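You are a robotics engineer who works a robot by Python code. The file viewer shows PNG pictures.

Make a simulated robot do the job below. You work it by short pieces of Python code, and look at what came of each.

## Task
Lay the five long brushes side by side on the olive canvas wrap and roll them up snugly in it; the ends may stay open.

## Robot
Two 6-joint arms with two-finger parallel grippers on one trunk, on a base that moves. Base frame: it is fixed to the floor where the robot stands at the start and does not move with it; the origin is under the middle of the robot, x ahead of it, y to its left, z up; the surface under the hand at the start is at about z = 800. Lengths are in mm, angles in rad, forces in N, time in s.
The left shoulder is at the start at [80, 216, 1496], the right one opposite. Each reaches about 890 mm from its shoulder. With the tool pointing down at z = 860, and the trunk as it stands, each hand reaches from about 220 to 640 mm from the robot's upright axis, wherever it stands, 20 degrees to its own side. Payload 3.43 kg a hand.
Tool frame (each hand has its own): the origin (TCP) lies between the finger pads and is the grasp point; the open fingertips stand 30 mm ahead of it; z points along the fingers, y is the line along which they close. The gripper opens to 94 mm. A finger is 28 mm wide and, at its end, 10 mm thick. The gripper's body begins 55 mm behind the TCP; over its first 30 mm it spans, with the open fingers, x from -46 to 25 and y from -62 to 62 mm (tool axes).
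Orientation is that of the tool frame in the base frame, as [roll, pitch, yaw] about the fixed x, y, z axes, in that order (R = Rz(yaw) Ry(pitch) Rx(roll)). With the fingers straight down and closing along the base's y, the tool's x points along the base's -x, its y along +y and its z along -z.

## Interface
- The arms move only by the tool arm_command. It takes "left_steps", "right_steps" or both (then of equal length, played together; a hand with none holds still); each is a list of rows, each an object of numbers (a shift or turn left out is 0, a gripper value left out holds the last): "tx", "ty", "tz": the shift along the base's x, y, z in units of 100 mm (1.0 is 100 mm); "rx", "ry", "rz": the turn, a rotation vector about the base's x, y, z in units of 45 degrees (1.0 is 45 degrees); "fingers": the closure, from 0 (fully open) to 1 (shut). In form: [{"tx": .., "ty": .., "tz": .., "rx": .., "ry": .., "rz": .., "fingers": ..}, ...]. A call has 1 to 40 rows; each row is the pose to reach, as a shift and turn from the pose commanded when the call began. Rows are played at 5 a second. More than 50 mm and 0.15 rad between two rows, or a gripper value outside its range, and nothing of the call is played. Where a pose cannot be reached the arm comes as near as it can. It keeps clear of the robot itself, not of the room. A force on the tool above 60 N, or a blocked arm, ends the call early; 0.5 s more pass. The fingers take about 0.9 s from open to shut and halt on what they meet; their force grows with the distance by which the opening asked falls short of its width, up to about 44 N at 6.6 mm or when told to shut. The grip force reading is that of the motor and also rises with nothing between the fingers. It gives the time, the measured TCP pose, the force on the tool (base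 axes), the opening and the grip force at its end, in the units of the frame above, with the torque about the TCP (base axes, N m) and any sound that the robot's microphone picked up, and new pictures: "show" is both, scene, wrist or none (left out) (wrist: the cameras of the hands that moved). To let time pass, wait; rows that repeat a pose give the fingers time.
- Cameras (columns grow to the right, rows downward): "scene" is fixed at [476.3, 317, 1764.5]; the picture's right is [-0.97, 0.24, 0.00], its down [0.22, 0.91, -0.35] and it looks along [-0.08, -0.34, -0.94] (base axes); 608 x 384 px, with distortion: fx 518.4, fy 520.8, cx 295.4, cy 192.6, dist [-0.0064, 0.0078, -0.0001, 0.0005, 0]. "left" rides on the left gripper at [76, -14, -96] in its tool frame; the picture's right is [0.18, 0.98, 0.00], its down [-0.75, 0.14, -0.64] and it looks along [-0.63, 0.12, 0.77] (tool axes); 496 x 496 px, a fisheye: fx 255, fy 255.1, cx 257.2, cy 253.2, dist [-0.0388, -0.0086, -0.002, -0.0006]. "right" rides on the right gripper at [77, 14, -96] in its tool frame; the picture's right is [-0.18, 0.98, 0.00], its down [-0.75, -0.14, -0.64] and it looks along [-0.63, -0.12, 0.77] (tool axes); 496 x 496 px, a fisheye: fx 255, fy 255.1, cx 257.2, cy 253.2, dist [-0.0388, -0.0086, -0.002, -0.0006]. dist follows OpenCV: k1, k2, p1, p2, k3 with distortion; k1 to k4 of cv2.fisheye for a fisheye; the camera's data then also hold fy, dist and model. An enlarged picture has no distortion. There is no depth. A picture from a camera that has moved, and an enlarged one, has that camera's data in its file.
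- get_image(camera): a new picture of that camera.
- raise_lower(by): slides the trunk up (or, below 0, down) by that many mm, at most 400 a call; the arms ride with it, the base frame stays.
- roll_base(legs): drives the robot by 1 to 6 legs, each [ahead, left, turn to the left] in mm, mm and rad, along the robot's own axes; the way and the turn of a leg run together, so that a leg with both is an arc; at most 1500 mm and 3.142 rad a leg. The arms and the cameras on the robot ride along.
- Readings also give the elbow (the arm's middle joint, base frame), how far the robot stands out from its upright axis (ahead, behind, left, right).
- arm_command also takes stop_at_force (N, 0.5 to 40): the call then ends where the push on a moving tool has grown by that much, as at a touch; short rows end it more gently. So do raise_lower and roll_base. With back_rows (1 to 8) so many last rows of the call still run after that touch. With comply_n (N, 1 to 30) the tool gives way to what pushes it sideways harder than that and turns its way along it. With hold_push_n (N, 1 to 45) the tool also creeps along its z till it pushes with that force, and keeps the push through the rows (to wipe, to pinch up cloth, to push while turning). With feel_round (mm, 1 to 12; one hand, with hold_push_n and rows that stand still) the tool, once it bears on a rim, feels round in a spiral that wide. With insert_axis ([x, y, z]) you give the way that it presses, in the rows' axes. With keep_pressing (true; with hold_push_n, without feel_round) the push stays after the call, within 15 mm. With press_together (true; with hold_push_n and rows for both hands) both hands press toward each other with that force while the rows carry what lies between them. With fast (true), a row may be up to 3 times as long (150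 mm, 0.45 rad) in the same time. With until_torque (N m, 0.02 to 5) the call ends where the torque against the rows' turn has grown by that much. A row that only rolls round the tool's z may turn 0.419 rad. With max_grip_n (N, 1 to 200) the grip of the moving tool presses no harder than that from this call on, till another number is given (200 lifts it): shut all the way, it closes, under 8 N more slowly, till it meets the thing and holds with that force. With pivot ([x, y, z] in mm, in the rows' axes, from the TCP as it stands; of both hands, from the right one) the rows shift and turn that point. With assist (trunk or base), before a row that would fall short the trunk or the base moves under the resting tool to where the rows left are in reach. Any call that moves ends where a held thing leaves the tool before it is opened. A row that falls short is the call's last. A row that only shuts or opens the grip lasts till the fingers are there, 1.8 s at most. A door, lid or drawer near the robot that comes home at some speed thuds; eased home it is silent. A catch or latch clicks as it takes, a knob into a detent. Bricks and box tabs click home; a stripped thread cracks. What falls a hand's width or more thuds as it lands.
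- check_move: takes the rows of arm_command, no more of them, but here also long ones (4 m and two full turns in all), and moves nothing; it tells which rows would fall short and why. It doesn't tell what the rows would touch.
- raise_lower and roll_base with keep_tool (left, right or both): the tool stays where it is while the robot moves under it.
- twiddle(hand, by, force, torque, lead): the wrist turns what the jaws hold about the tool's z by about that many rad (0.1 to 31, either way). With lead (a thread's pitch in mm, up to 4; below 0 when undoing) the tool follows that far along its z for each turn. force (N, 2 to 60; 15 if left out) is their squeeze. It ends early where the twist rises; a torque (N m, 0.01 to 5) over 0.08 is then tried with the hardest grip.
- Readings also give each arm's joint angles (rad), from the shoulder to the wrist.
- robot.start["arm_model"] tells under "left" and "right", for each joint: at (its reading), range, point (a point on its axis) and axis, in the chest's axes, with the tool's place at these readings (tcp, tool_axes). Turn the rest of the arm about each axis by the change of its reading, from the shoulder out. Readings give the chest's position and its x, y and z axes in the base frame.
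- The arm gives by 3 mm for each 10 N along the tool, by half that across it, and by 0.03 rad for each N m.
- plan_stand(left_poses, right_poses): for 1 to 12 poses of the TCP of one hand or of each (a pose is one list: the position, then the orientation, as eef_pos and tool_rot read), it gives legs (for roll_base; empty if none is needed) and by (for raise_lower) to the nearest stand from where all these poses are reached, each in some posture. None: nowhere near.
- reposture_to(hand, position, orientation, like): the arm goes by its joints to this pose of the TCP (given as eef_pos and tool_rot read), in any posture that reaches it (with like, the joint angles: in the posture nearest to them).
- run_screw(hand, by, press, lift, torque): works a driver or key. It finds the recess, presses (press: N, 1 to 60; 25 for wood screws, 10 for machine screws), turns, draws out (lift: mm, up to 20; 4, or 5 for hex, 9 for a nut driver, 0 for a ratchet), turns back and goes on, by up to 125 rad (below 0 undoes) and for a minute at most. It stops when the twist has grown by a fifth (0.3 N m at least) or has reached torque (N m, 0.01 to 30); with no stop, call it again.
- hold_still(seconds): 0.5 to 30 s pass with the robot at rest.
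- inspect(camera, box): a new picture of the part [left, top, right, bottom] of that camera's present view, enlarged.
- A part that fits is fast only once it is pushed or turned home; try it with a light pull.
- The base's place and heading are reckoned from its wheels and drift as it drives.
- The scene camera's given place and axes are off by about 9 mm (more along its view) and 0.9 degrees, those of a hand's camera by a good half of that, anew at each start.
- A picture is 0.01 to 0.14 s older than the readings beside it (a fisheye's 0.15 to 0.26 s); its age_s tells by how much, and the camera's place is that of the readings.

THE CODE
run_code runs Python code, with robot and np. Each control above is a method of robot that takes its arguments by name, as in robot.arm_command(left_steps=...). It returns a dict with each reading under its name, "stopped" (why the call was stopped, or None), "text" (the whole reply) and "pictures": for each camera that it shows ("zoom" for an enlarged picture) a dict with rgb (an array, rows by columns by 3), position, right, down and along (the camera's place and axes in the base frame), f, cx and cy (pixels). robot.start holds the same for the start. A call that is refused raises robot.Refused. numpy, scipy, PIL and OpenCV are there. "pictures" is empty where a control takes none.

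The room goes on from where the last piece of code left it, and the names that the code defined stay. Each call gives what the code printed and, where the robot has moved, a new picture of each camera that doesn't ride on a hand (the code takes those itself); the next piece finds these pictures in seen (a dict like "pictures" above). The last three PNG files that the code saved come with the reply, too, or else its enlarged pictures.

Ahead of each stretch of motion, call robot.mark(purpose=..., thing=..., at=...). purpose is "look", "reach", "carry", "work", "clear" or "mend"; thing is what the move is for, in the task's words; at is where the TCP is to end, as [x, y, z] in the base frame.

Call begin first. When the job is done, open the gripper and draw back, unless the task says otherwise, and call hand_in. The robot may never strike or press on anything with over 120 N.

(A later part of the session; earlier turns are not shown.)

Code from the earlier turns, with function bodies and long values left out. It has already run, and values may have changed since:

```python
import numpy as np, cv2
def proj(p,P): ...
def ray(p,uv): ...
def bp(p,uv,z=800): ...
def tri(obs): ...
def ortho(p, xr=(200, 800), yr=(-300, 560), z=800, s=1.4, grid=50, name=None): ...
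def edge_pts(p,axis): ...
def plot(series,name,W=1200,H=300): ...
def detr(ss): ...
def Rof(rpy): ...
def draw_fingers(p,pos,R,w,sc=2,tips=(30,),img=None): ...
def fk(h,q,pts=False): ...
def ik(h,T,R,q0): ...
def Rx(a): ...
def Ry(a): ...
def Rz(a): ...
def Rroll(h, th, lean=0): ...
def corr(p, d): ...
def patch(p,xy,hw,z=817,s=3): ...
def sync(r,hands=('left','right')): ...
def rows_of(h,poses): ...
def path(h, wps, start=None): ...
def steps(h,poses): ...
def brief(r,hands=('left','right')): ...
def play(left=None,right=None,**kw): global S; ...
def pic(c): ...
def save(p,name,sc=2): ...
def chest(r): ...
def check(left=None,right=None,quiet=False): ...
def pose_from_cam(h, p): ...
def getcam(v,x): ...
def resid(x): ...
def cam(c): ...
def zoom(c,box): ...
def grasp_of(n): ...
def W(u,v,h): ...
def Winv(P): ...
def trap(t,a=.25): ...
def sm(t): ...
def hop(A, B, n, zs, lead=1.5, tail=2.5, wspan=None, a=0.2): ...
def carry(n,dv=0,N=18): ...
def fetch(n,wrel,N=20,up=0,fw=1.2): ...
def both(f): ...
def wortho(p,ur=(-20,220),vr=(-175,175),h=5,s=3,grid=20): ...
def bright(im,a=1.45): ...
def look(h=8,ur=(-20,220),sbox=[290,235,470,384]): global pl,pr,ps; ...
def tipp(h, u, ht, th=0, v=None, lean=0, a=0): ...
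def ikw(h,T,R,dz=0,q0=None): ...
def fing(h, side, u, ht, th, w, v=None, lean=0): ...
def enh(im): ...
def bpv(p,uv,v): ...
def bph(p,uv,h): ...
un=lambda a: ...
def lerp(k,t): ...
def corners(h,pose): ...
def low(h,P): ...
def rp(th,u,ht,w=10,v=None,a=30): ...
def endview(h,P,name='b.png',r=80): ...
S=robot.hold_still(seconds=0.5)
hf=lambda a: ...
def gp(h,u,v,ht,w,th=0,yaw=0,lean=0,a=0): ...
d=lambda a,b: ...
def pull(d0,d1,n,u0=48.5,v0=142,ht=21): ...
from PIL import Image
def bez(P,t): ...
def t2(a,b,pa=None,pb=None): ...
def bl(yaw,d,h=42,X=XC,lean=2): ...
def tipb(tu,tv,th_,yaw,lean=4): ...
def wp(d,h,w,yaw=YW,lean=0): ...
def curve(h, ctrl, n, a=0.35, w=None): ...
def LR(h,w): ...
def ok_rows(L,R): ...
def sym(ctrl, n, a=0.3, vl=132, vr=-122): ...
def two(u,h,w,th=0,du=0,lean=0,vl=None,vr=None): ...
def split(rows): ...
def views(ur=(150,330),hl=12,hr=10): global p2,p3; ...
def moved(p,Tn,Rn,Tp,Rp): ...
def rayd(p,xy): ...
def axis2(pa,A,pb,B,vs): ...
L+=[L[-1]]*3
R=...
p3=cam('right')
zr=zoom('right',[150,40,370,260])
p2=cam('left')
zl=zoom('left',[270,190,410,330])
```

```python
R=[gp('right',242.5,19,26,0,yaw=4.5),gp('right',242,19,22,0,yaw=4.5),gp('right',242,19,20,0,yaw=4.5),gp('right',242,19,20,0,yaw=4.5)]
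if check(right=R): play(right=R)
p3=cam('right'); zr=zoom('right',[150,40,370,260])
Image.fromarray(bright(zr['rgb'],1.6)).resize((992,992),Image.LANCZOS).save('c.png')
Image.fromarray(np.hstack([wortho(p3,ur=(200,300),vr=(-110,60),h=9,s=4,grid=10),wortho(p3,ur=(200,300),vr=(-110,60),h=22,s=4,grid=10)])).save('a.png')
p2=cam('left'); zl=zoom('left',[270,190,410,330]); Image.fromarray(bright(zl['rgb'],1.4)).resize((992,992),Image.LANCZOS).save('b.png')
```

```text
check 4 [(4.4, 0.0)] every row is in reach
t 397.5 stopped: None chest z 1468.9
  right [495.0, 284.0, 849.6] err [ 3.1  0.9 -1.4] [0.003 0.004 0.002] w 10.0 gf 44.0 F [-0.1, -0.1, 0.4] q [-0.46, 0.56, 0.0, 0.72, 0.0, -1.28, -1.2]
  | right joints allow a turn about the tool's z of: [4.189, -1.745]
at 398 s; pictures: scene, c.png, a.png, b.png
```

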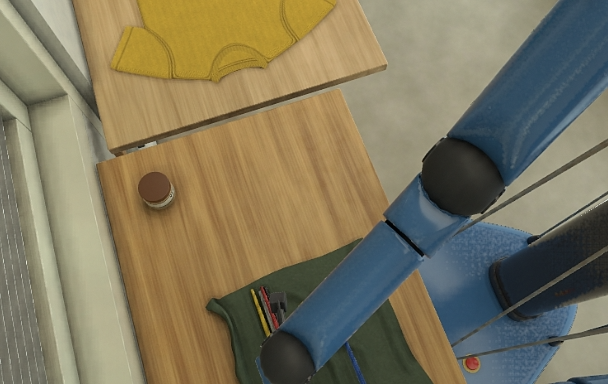

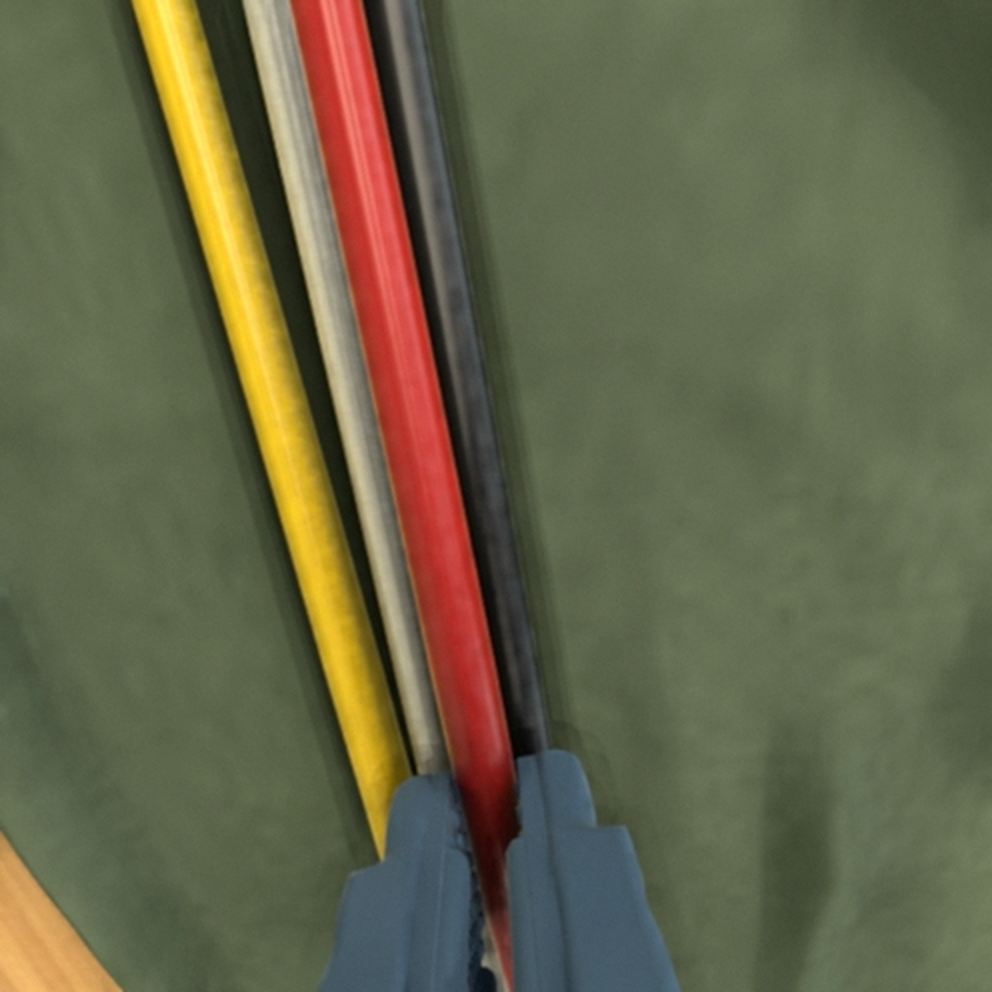

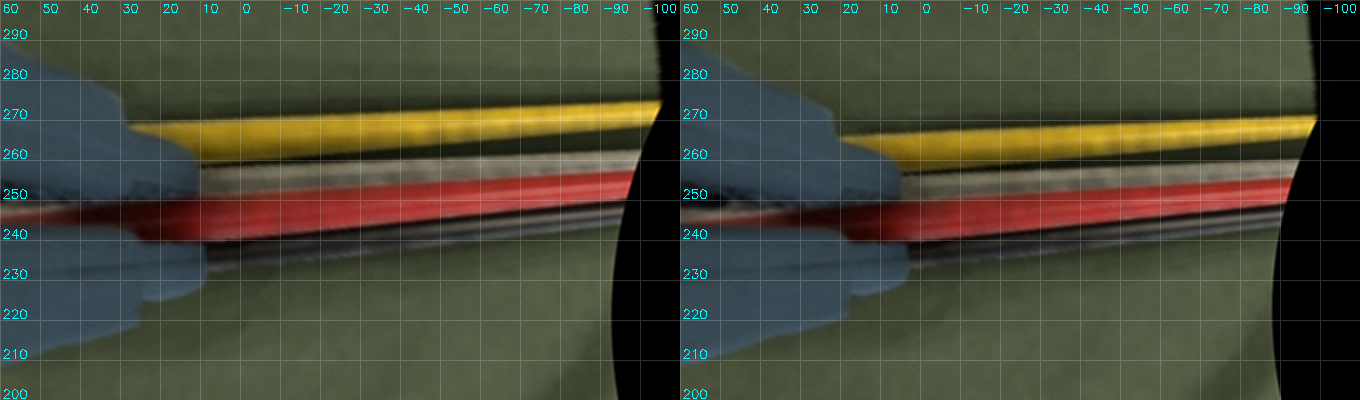

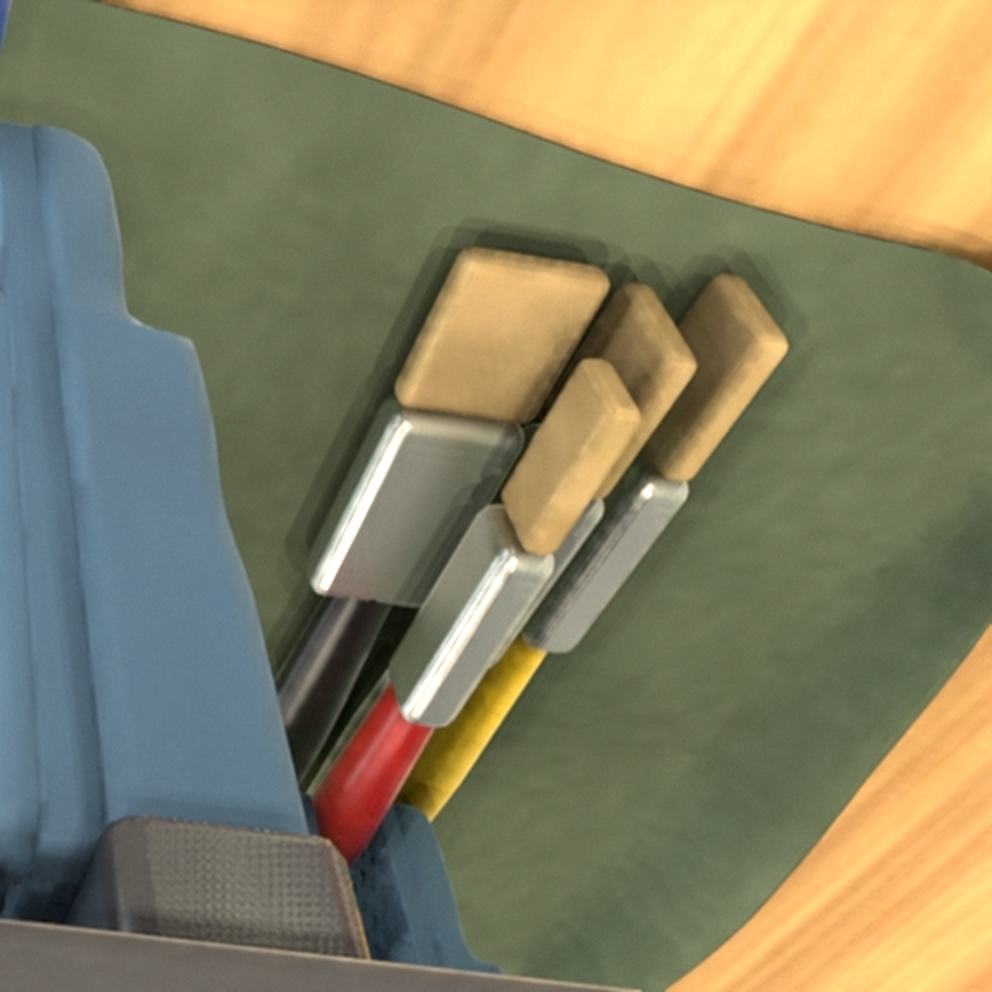

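```python
R=[gp('right',241.3,19,18,0,yaw=4.5),gp('right',241.3,19,18,16,yaw=4.5),gp('right',241.3,19,18,16,yaw=4.5),gp('right',241.3,19,18,17,yaw=4.5)]
if check(right=R): play(right=R)
robot.mark(purpose='clear',thing='red long brush',at=[float(x) for x in gp('right',260,-95,70,23)[0]])
R=curve('right',[(241.3,19,18,4.5,0,0,17),(241.3,19,65,4.5,0,0,17),(250,-40,75,4,0,0,20),(262,-100,70,4,0,-8,23)],8); R+=[R[-1]]
if check(right=R): play(right=R)
p3=cam('right'); zr=zoom('right',[150,100,370,320])
Image.fromarray(bright(zr['rgb'],1.6)).resize((992,992),Image.LANCZOS).save('c.png')
Image.fromarray(wortho(p3,ur=(200,380),vr=(-170,60),h=9,s=4,grid=10)).save('a.png')
p2=cam('left'); zl=zoom('left',[270,190,410,330]); Image.fromarray(bright(zl['rgb'],1.4)).resize((992,992),Image.LANCZOS).save('b.png')
```

```text
check 4 [(2.1, 0.0)] every row is in reach
t 399.5 stopped: None chest z 1468.9
  right [491.4, 283.2, 846.4] err [ 0.2  0.2 -2.6] [0.003 0.005 0.002] w 16.7 gf 0.0 F [0.6, -0.6, -0.6] q [-0.46, 0.56, 0.0, 0.71, 0.0, -1.27, -1.2]
  | right joints allow a turn about the tool's z of: [4.189, -1.745]
check 9 [(24.9, 0.037)] every row is in reach
t 402.2 stopped: None chest z 1468.9
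  right [516.9, 167.3, 897.7] err [ 0.3  2.  -3. ] [0.005 0.009 0.006] w 27.7 gf 0.1 F [0.2, -0.2, -0.6] q [-0.23, 0.31, 0.0, 1.27, -0.02, -1.45, -1.41]
  | right joints allow a turn about the tool's z of: [4.363, -1.571]
at 402 s; pictures: scene, c.png, a.png, b.png
```

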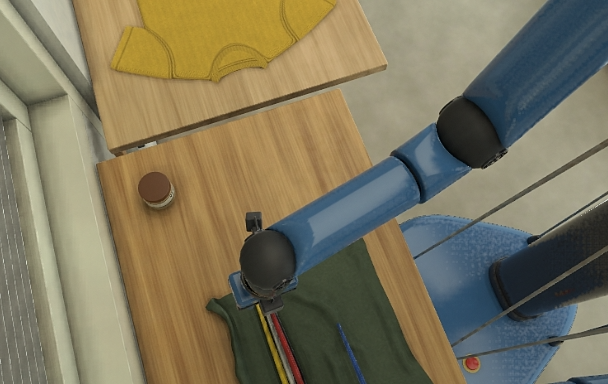

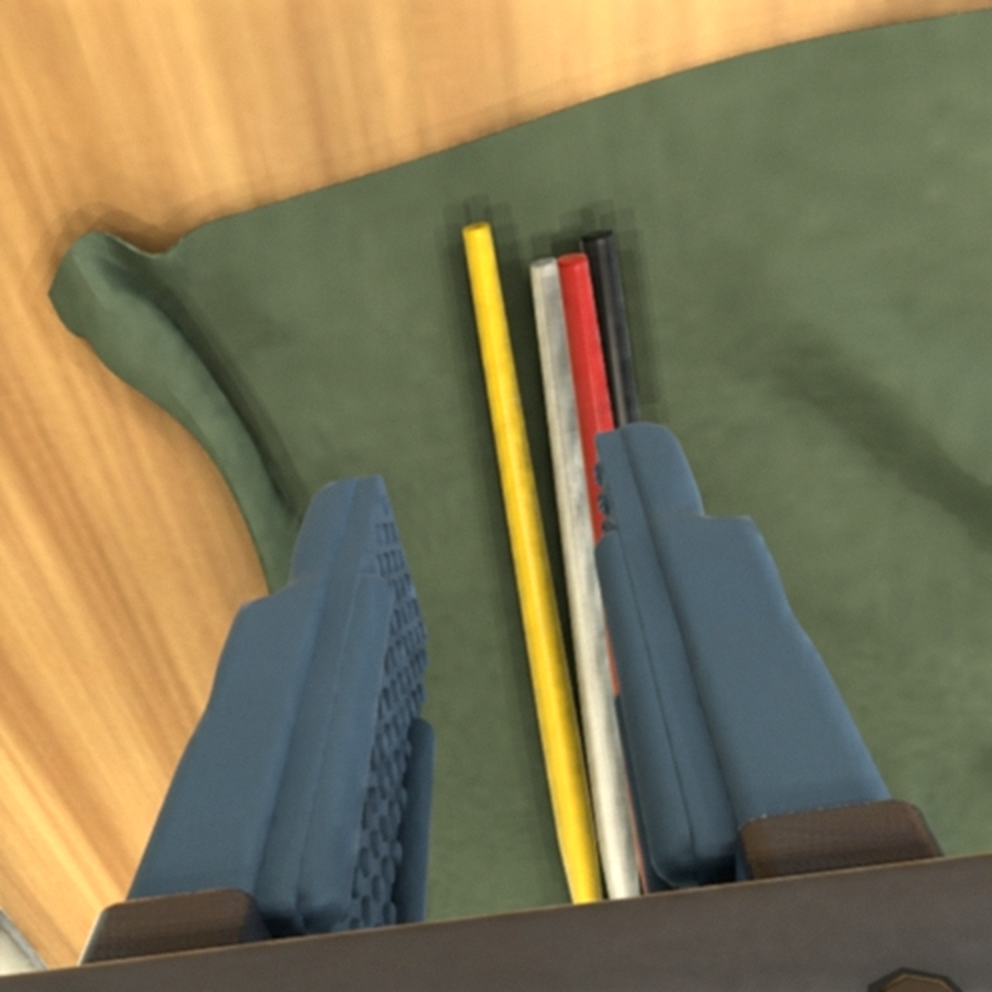

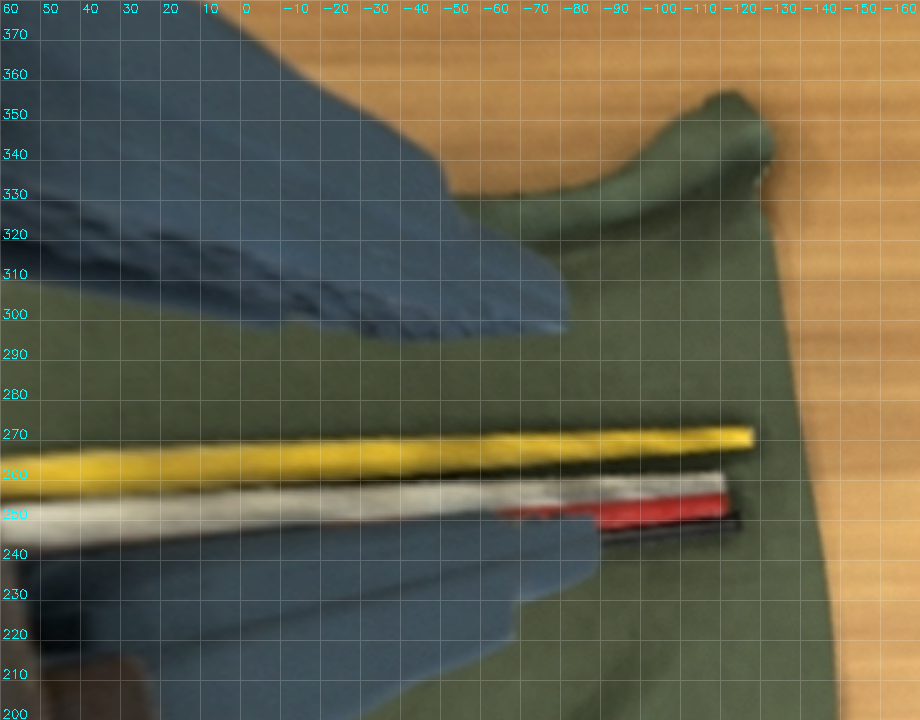

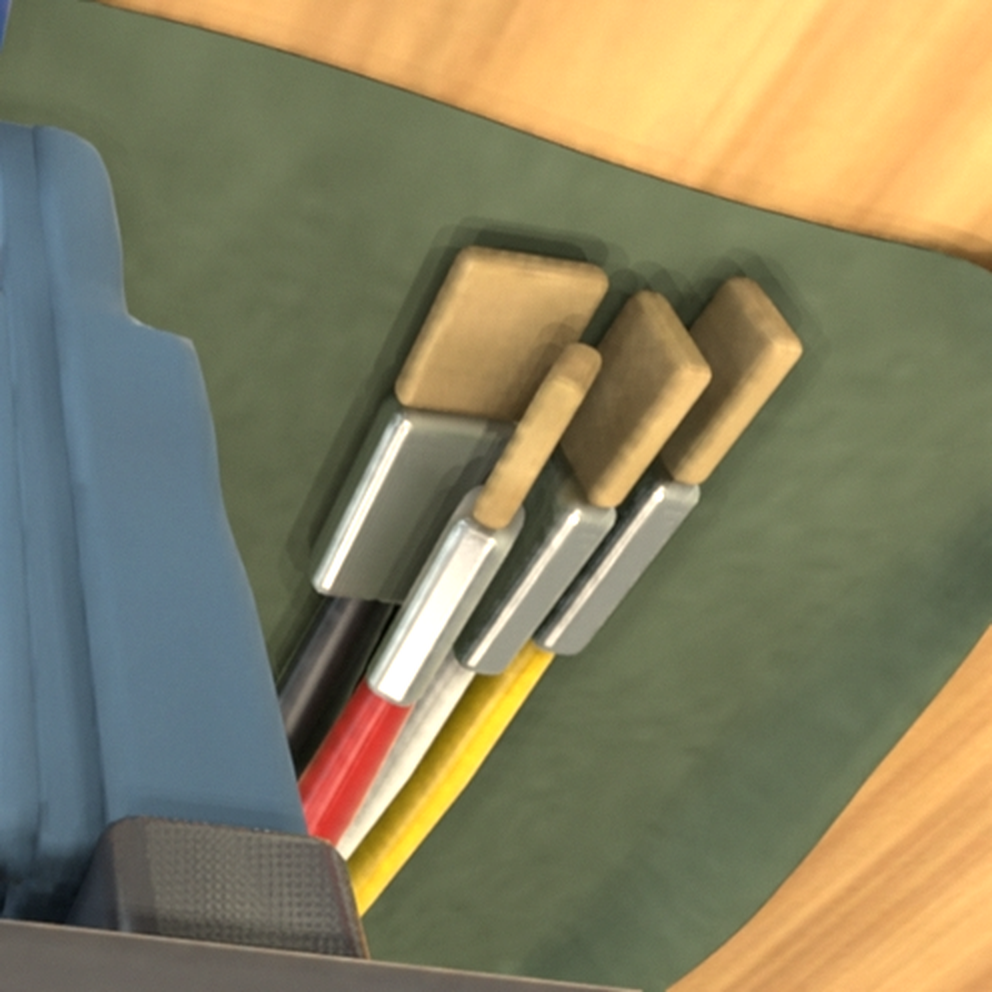

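```python
robot.mark(purpose='carry',thing='blue long brush',at=[float(x) for x in gp('left',257,30,27,0,th=-15)[0]])
L=curve('left',[(136,142,55,4.5,0,0,0),(190,90,66,4.5,0,-5,0),(252,34,62,4.3,0,-15,0),(257,30,42,4.3,0,-15,0)],10); L+=[L[-1]]
if check(left=L): play(left=L)
p2=cam('left'); zl=zoom('left',[130,50,350,270]); Image.fromarray(bright(zl['rgb'],1.4)).resize((992,992),Image.LANCZOS).save('b.png')
p3=cam('right'); zr=zoom('right',[150,100,370,320])
Image.fromarray(bright(zr['rgb'],1.6)).resize((992,992),Image.LANCZOS).save('c.png')
Image.fromarray(np.vstack([np.hstack([wortho(p2,ur=(200,300),vr=(0,160),h=hh,s=4,grid=10),wortho(p3,ur=(200,300),vr=(-160,0),h=h2,s=4,grid=10)]) for hh,h2 in((18,8),(46,36))])).save('a.png')
print(Winv(p2['position']),Winv(p3['position']))
```

```text
check 11 [(25.8, 0.045)] every row is in reach
t 404.4 stopped: None chest z 1468.9
  left [497.9, 293.0, 870.3] err [-0.4 -1.  -1.7] [-0.005  0.    -0.006] w 10.1 gf 43.9 F [0.9, 0.3, 0.1] q [-0.44, 0.32, 0.0, 1.16, -0.13, -1.25, -1.04]
  | left joints allow a turn about the tool's z of: [1.92, -4.014]
[208.68005437  99.27866136 152.69767685] [ 241.52569493 -164.11499607  183.99026656]
at 404 s; pictures: scene, b.png, c.png, a.png
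```

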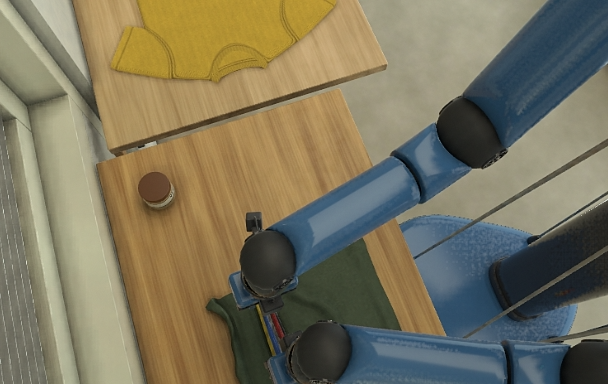

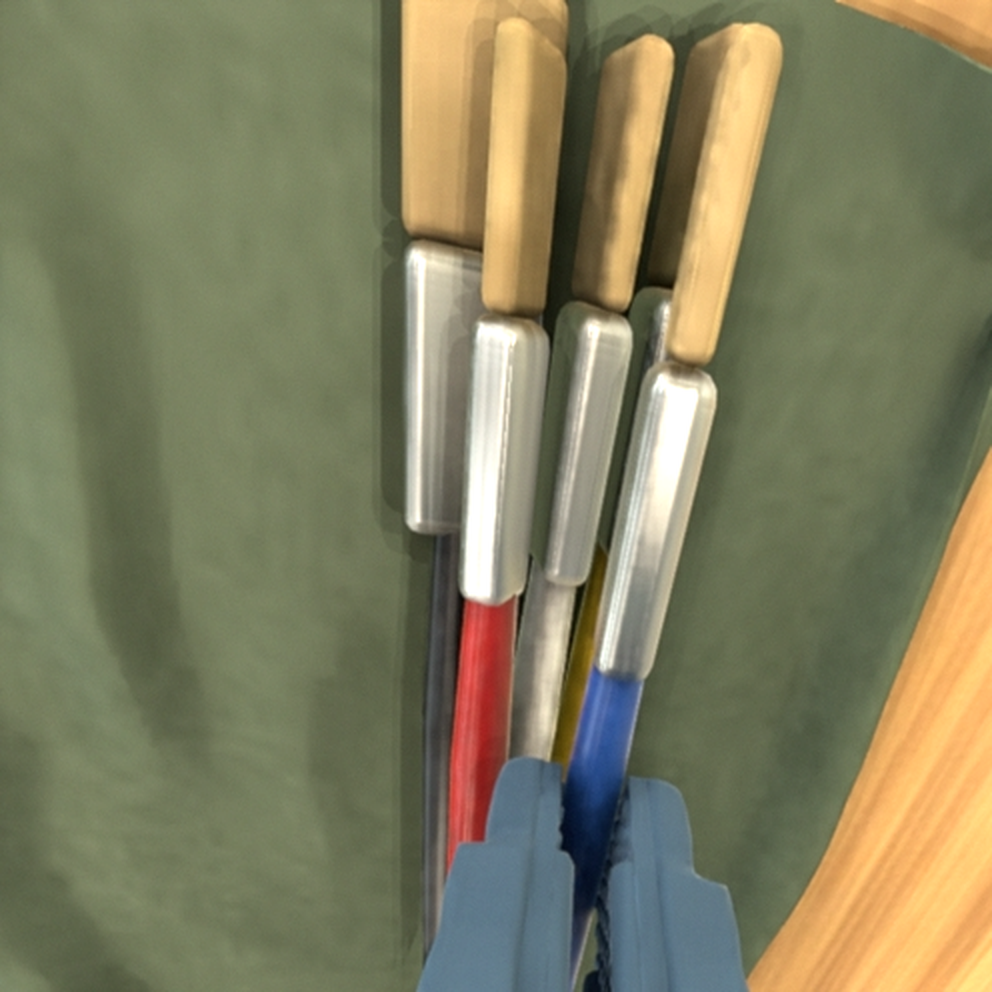

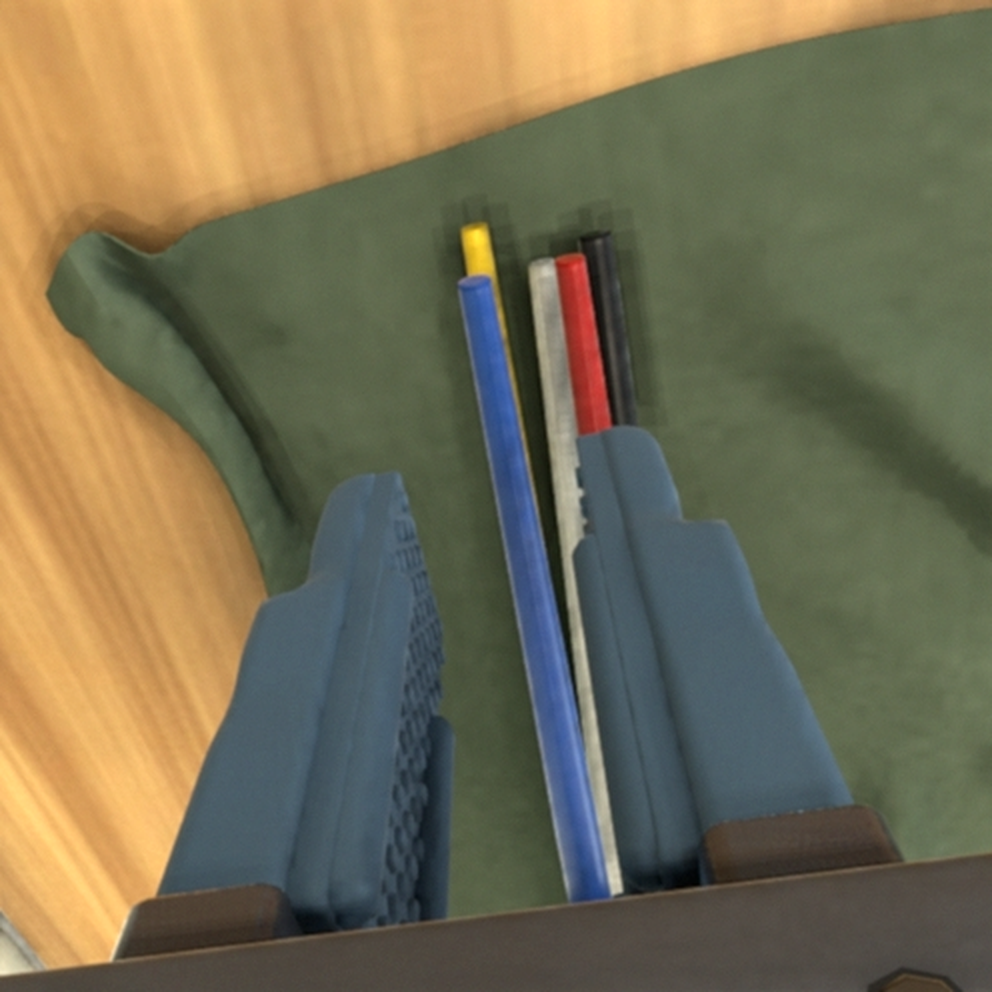

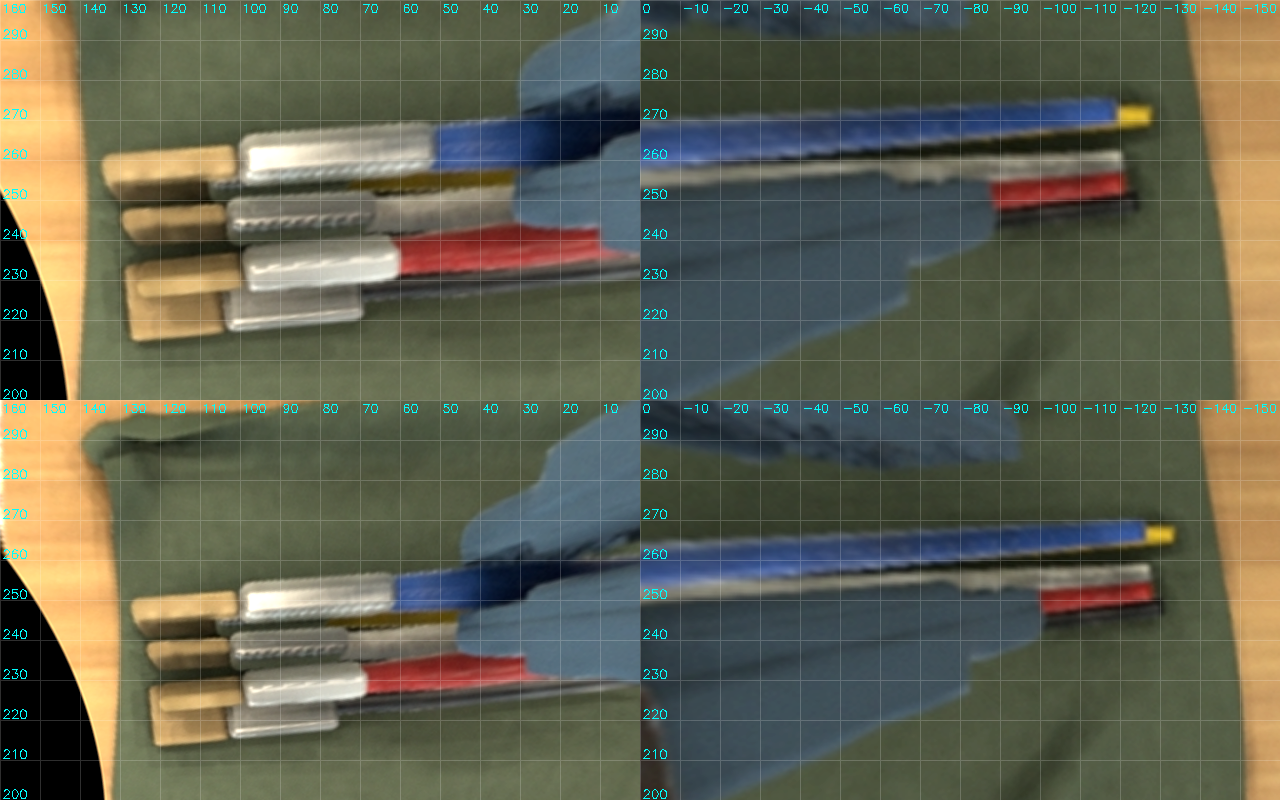

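```python
g=lambda h,w: gp('left',256,31,h,w,th=-17,yaw=3.7)
L=[g(37,0),g(33,0),g(30.5,0),g(30.5,0)]
if check(left=L): play(left=L)
p2=cam('left'); zl=zoom('left',[130,50,350,270]); Image.fromarray(bright(zl['rgb'],1.4)).resize((992,992),Image.LANCZOS).save('b.png')
p3=cam('right'); zr=zoom('right',[150,100,370,320])
Image.fromarray(bright(zr['rgb'],1.6)).resize((992,992),Image.LANCZOS).save('c.png')
Image.fromarray(np.vstack([np.hstack([wortho(p2,ur=(200,300),vr=(0,160),h=hh,s=4,grid=10),wortho(p3,ur=(200,300),vr=(-160,0),h=h2,s=4,grid=10)]) for hh,h2 in((18,8),(35,25))])).save('a.png')
```

```text
check 4 [(5.7, 0.036)] every row is in reach
t 405.3 stopped: None chest z 1469.0
  left [496.6, 295.3, 860.2] err [0.3 0.4 0. ] [-0.006 -0.006 -0.003] w 10.1 gf 43.9 F [0.1, 0.5, 3.0] q [-0.44, 0.3, 0.0, 1.15, -0.15, -1.18, -1.03]
  | left joints allow a turn about the tool's z of: [1.92, -4.014]
at 405 s; pictures: scene, b.png, c.png, a.png
```

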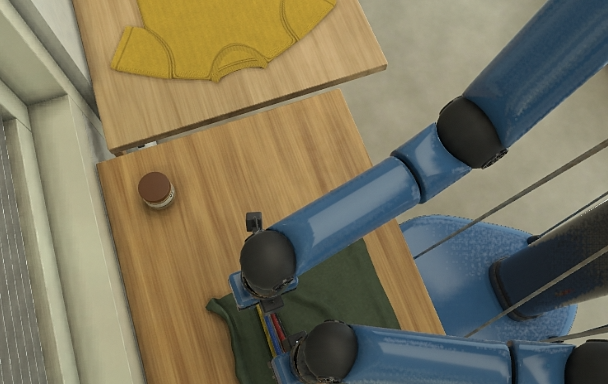

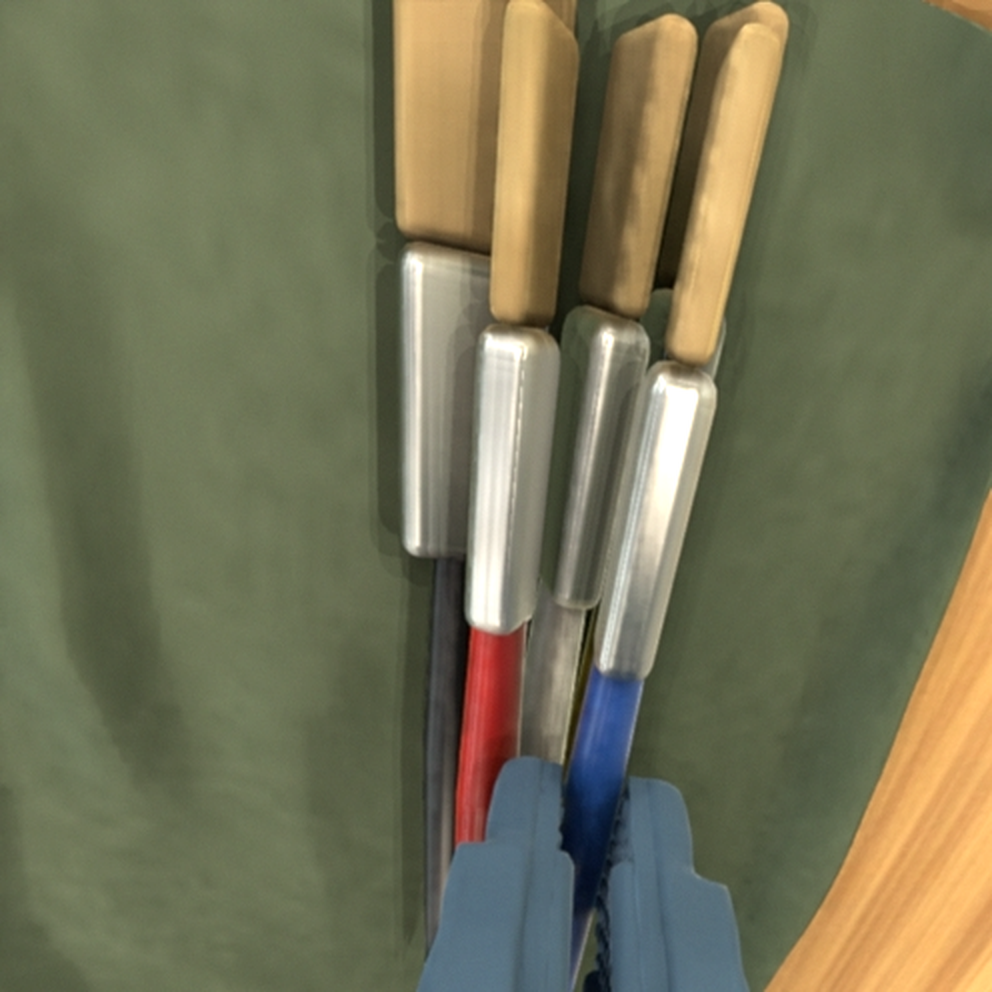

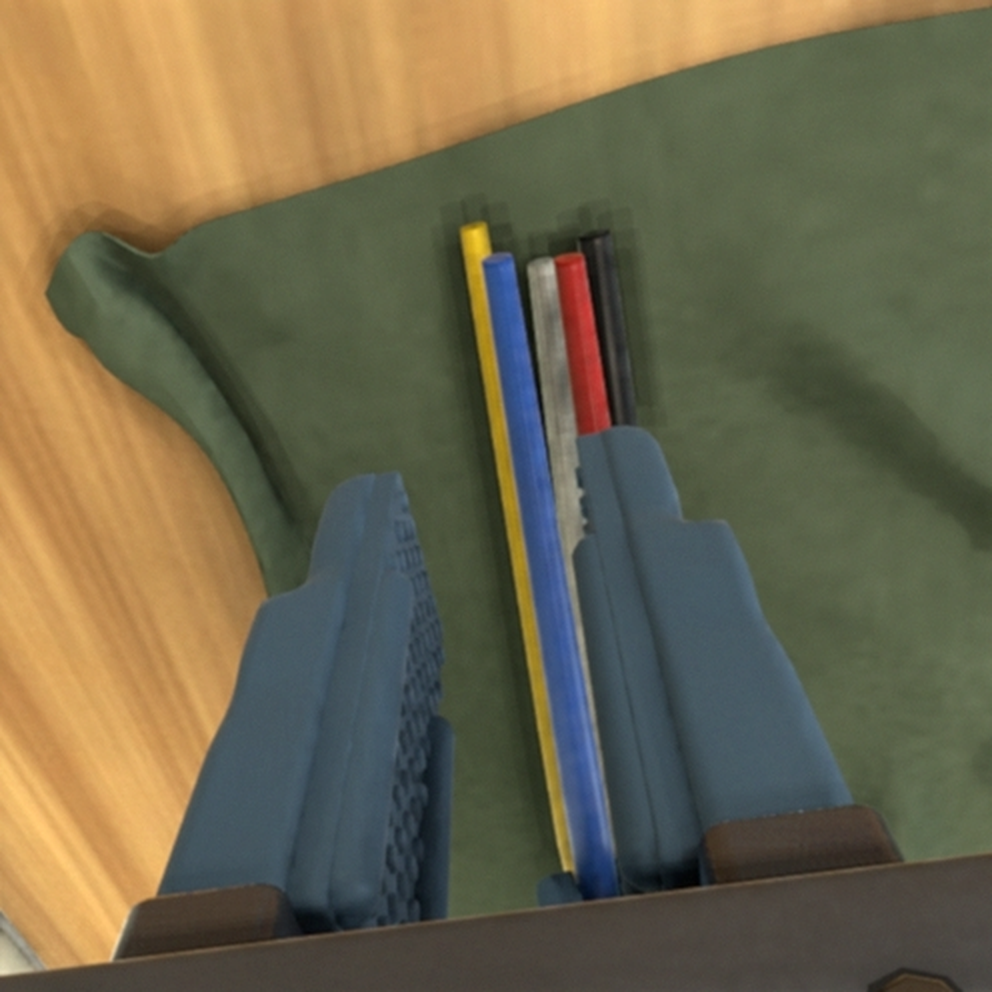

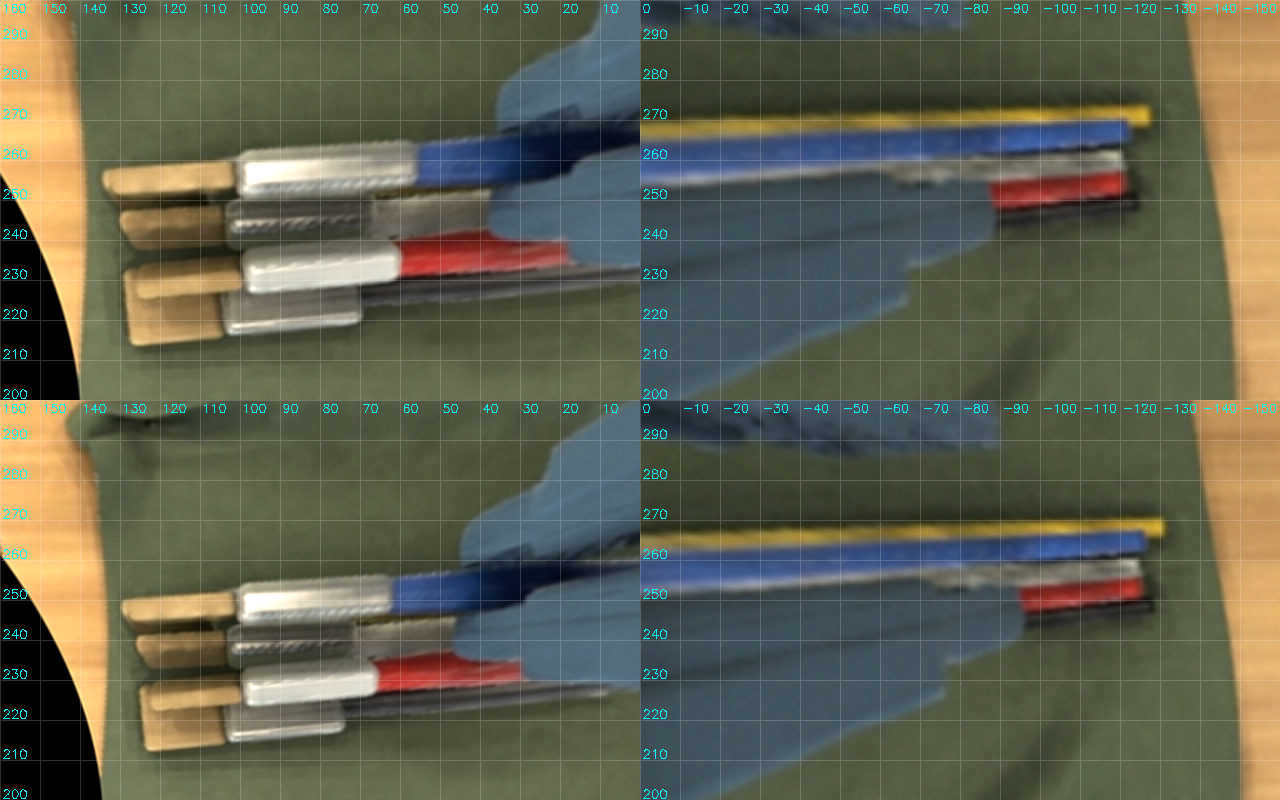

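```python
L=[g(31.5,16),g(31.5,16),g(32,17)]
if check(left=L): play(left=L)
robot.mark(purpose='clear',thing='blue long brush',at=[float(x) for x in gp('left',280,75,62,23)[0]])
L=curve('left',[(256,31,32,3.7,0,-17,17),(250,31,68,3.7,0,-17,17),(262,55,72,4,0,-17,23),(282,78,62,4,0,-18,23)],7); L+=[L[-1]]*2
if check(left=L): play(left=L)
p2=cam('left'); zl=zoom('left',[100,50,340,290]); Image.fromarray(bright(zl['rgb'],1.4)).resize((992,992),Image.LANCZOS).save('b.png')
p3=cam('right'); zr=zoom('right',[150,100,370,320])
Image.fromarray(bright(zr['rgb'],1.6)).resize((992,992),Image.LANCZOS).save('c.png')
Image.fromarray(np.hstack([wortho(p2,ur=(190,380),vr=(0,170),h=15,s=4,grid=10),wortho(p3,ur=(190,380),vr=(-170,0),h=10,s=4,grid=10)])).save('a.png')
```

```text
check 3 [(1.0, 0.0)] every row is in reach
t 406.3 stopped: None chest z 1468.9
  left [498.4, 295.0, 862.2] err [2.1 0.1 0.5] [-0.     0.001 -0.003] w 16.6 gf 0.1 F [0.9, 0.9, 4.1] q [-0.44, 0.3, 0.0, 1.14, -0.15, -1.19, -1.03]
  | left joints allow a turn about the tool's z of: [1.92, -4.014]
check 9 [(13.3, 0.005)] every row is in reach
t 408.2 stopped: None chest z 1468.9
  left [518.8, 343.5, 891.0] err [ 0.6 -0.1 -0.5] [-0.001  0.    -0.005] w 22.1 gf 0.1 F [-0.1, -0.2, -0.1] q [-0.33, 0.29, 0.0, 1.25, -0.12, -1.25, -1.15]
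  | left joints allow a turn about the tool's z of: [1.745, -4.014]
at 408 s; pictures: scene, b.png, c.png, a.png
```

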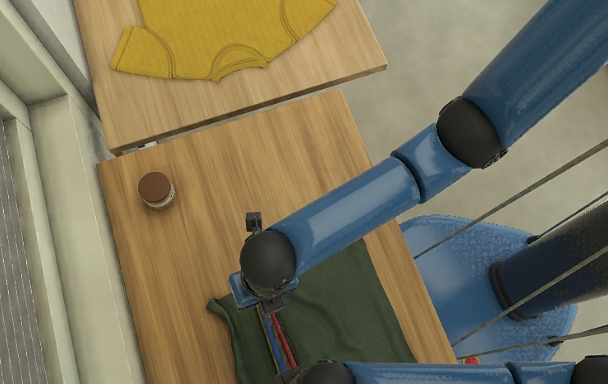

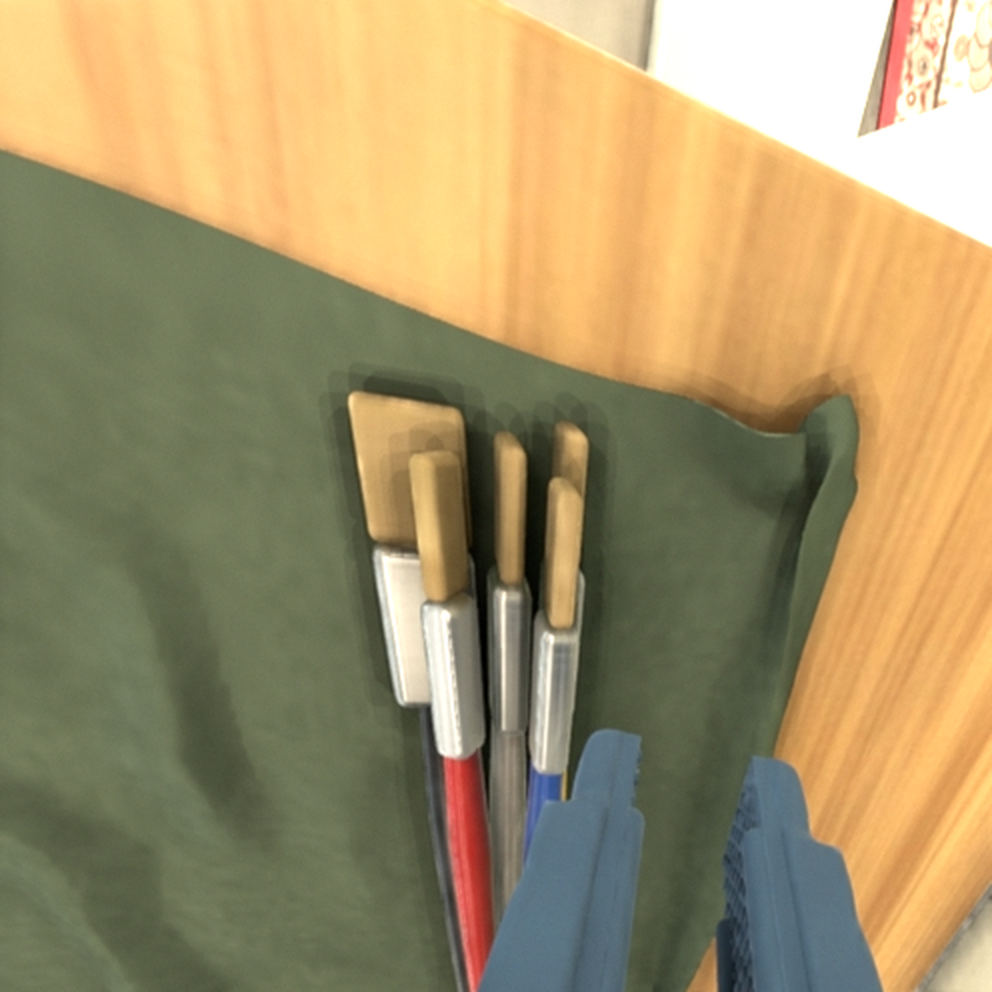

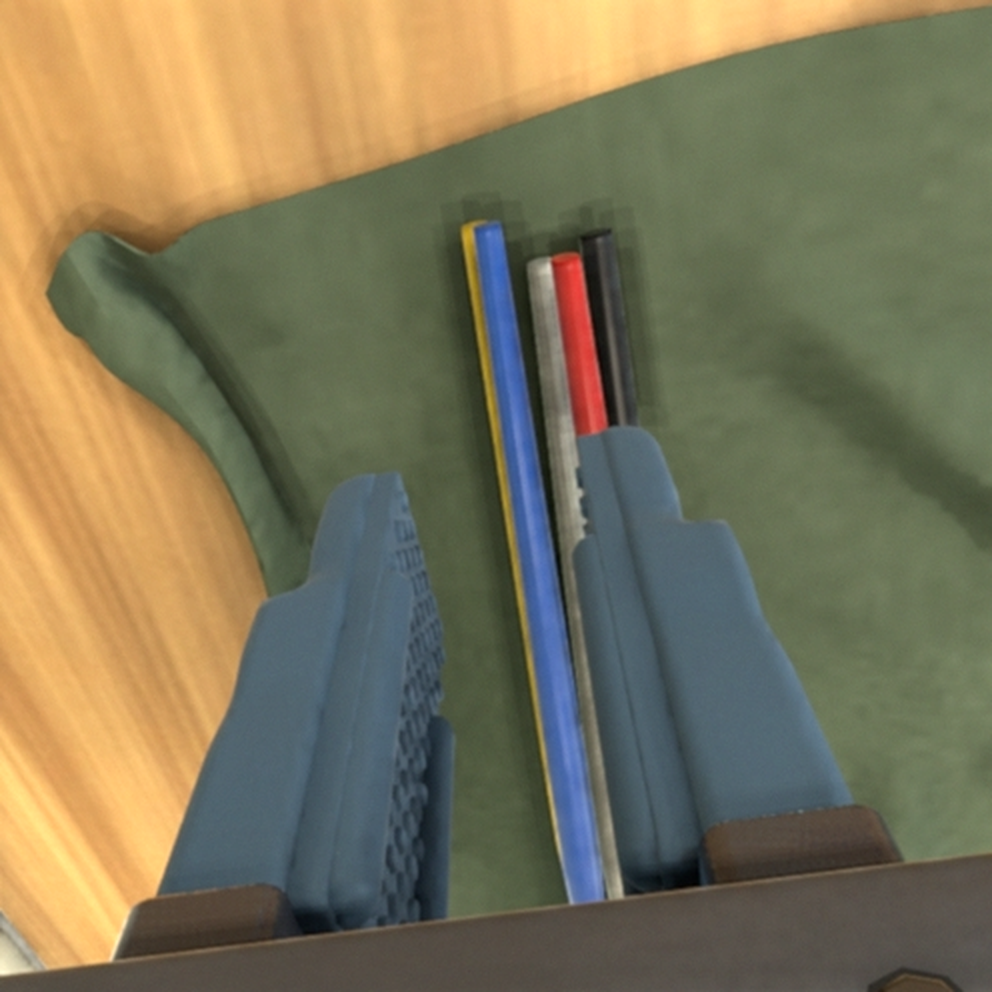

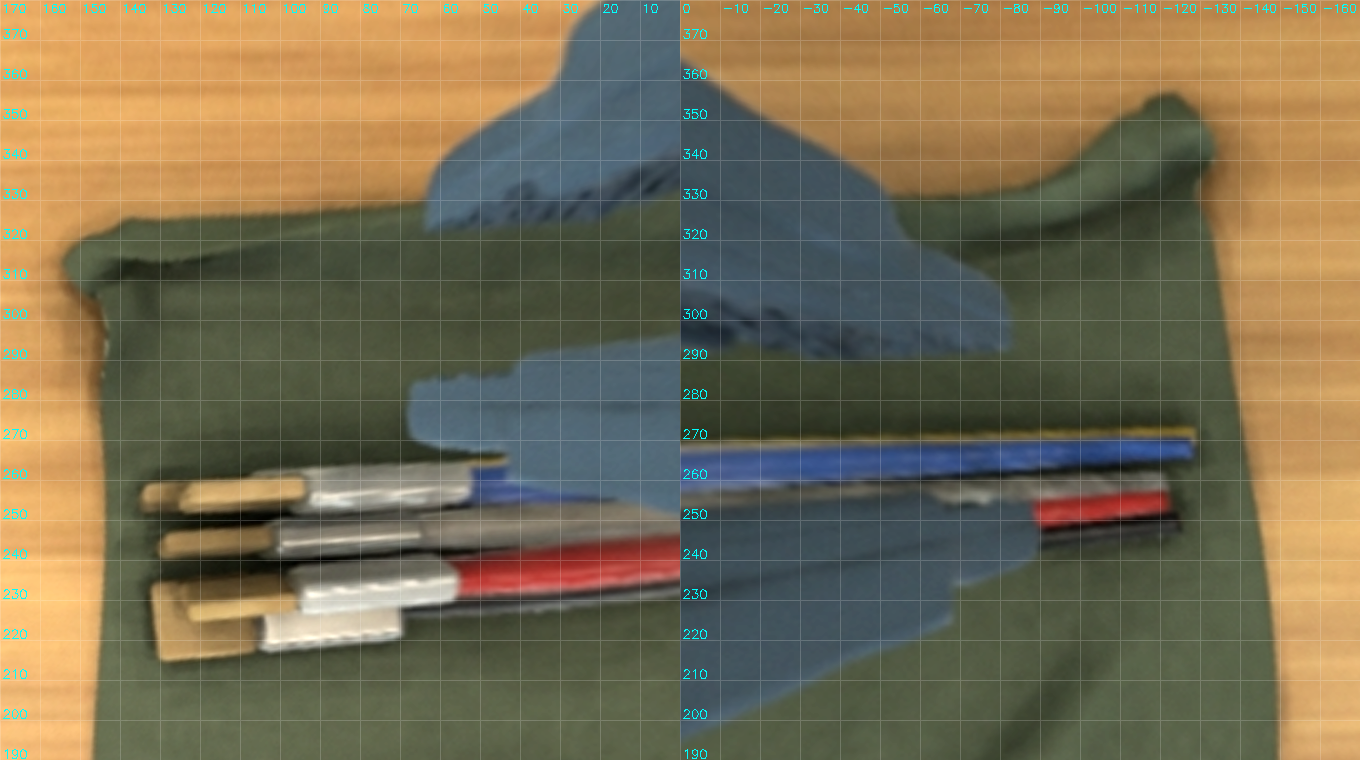

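```python
for th in (0,-8,-12,-16,-20):
    for h,v in (('left',82),('right',-70)):
        t=robot.check_move(**{h+'_steps':rows_of(h,[gp(h,326,v,4,23,th=th,yaw=2)])})['text']
        print(th,h,t[:260].replace('\n',' '))
print(S['stands out'],S['trunk travel left (down, up)'],S['robot x, y, heading'])
zl=zoom('left',[250,120,350,220]); Image.fromarray(bright(zl['rgb'],1.6)).resize((992,992),Image.LANCZOS).save('b.png')
zr=zoom('right',[150,130,250,230]); Image.fromarray(bright(zr['rgb'],1.8)).resize((992,992),Image.LANCZOS).save('c.png')
zs=zoom('scene',[190,264,310,384]); Image.fromarray(bright(zs['rgb'],1.8)).resize((992,992),Image.LANCZOS).save('a.png')
```

```text
0 left left hand would fall short: row 1 (row 1: the arm is stretched; short by 17.0 mm and 0.07 rad; the last pose is in reach with the trunk moved by -150.0 mm; with assist the robot looks for a place from which the rows are in reach)
0 right right hand would fall short: row 1 (row 1: the arm is stretched; short by 22.0 mm and 0.035 rad; the last pose is in reach with the trunk moved by -150.0 mm; with assist the robot looks for a place from which the rows are in reach)
-8 left every row is in reach
-8 right right hand would fall short: row 1 (row 1: the arm is stretched; short by 3.0 mm and 0.0 rad; the last pose is in reach with the trunk moved by -100.0 mm; with assist the robot looks for a place from which the rows are in reach)
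-12 left every row is in reach
-12 right every row is in reach
-16 left every row is in reach
-16 right every row is in reach
-20 left every row is in reach
-20 right every row is in reach
[605.0, 373.0, 371.0, 360.0] [-780.0, 60.0] [-48.9, 229.6, 0.067]
at 408 s; pictures: scene, b.png, c.png, a.png
```

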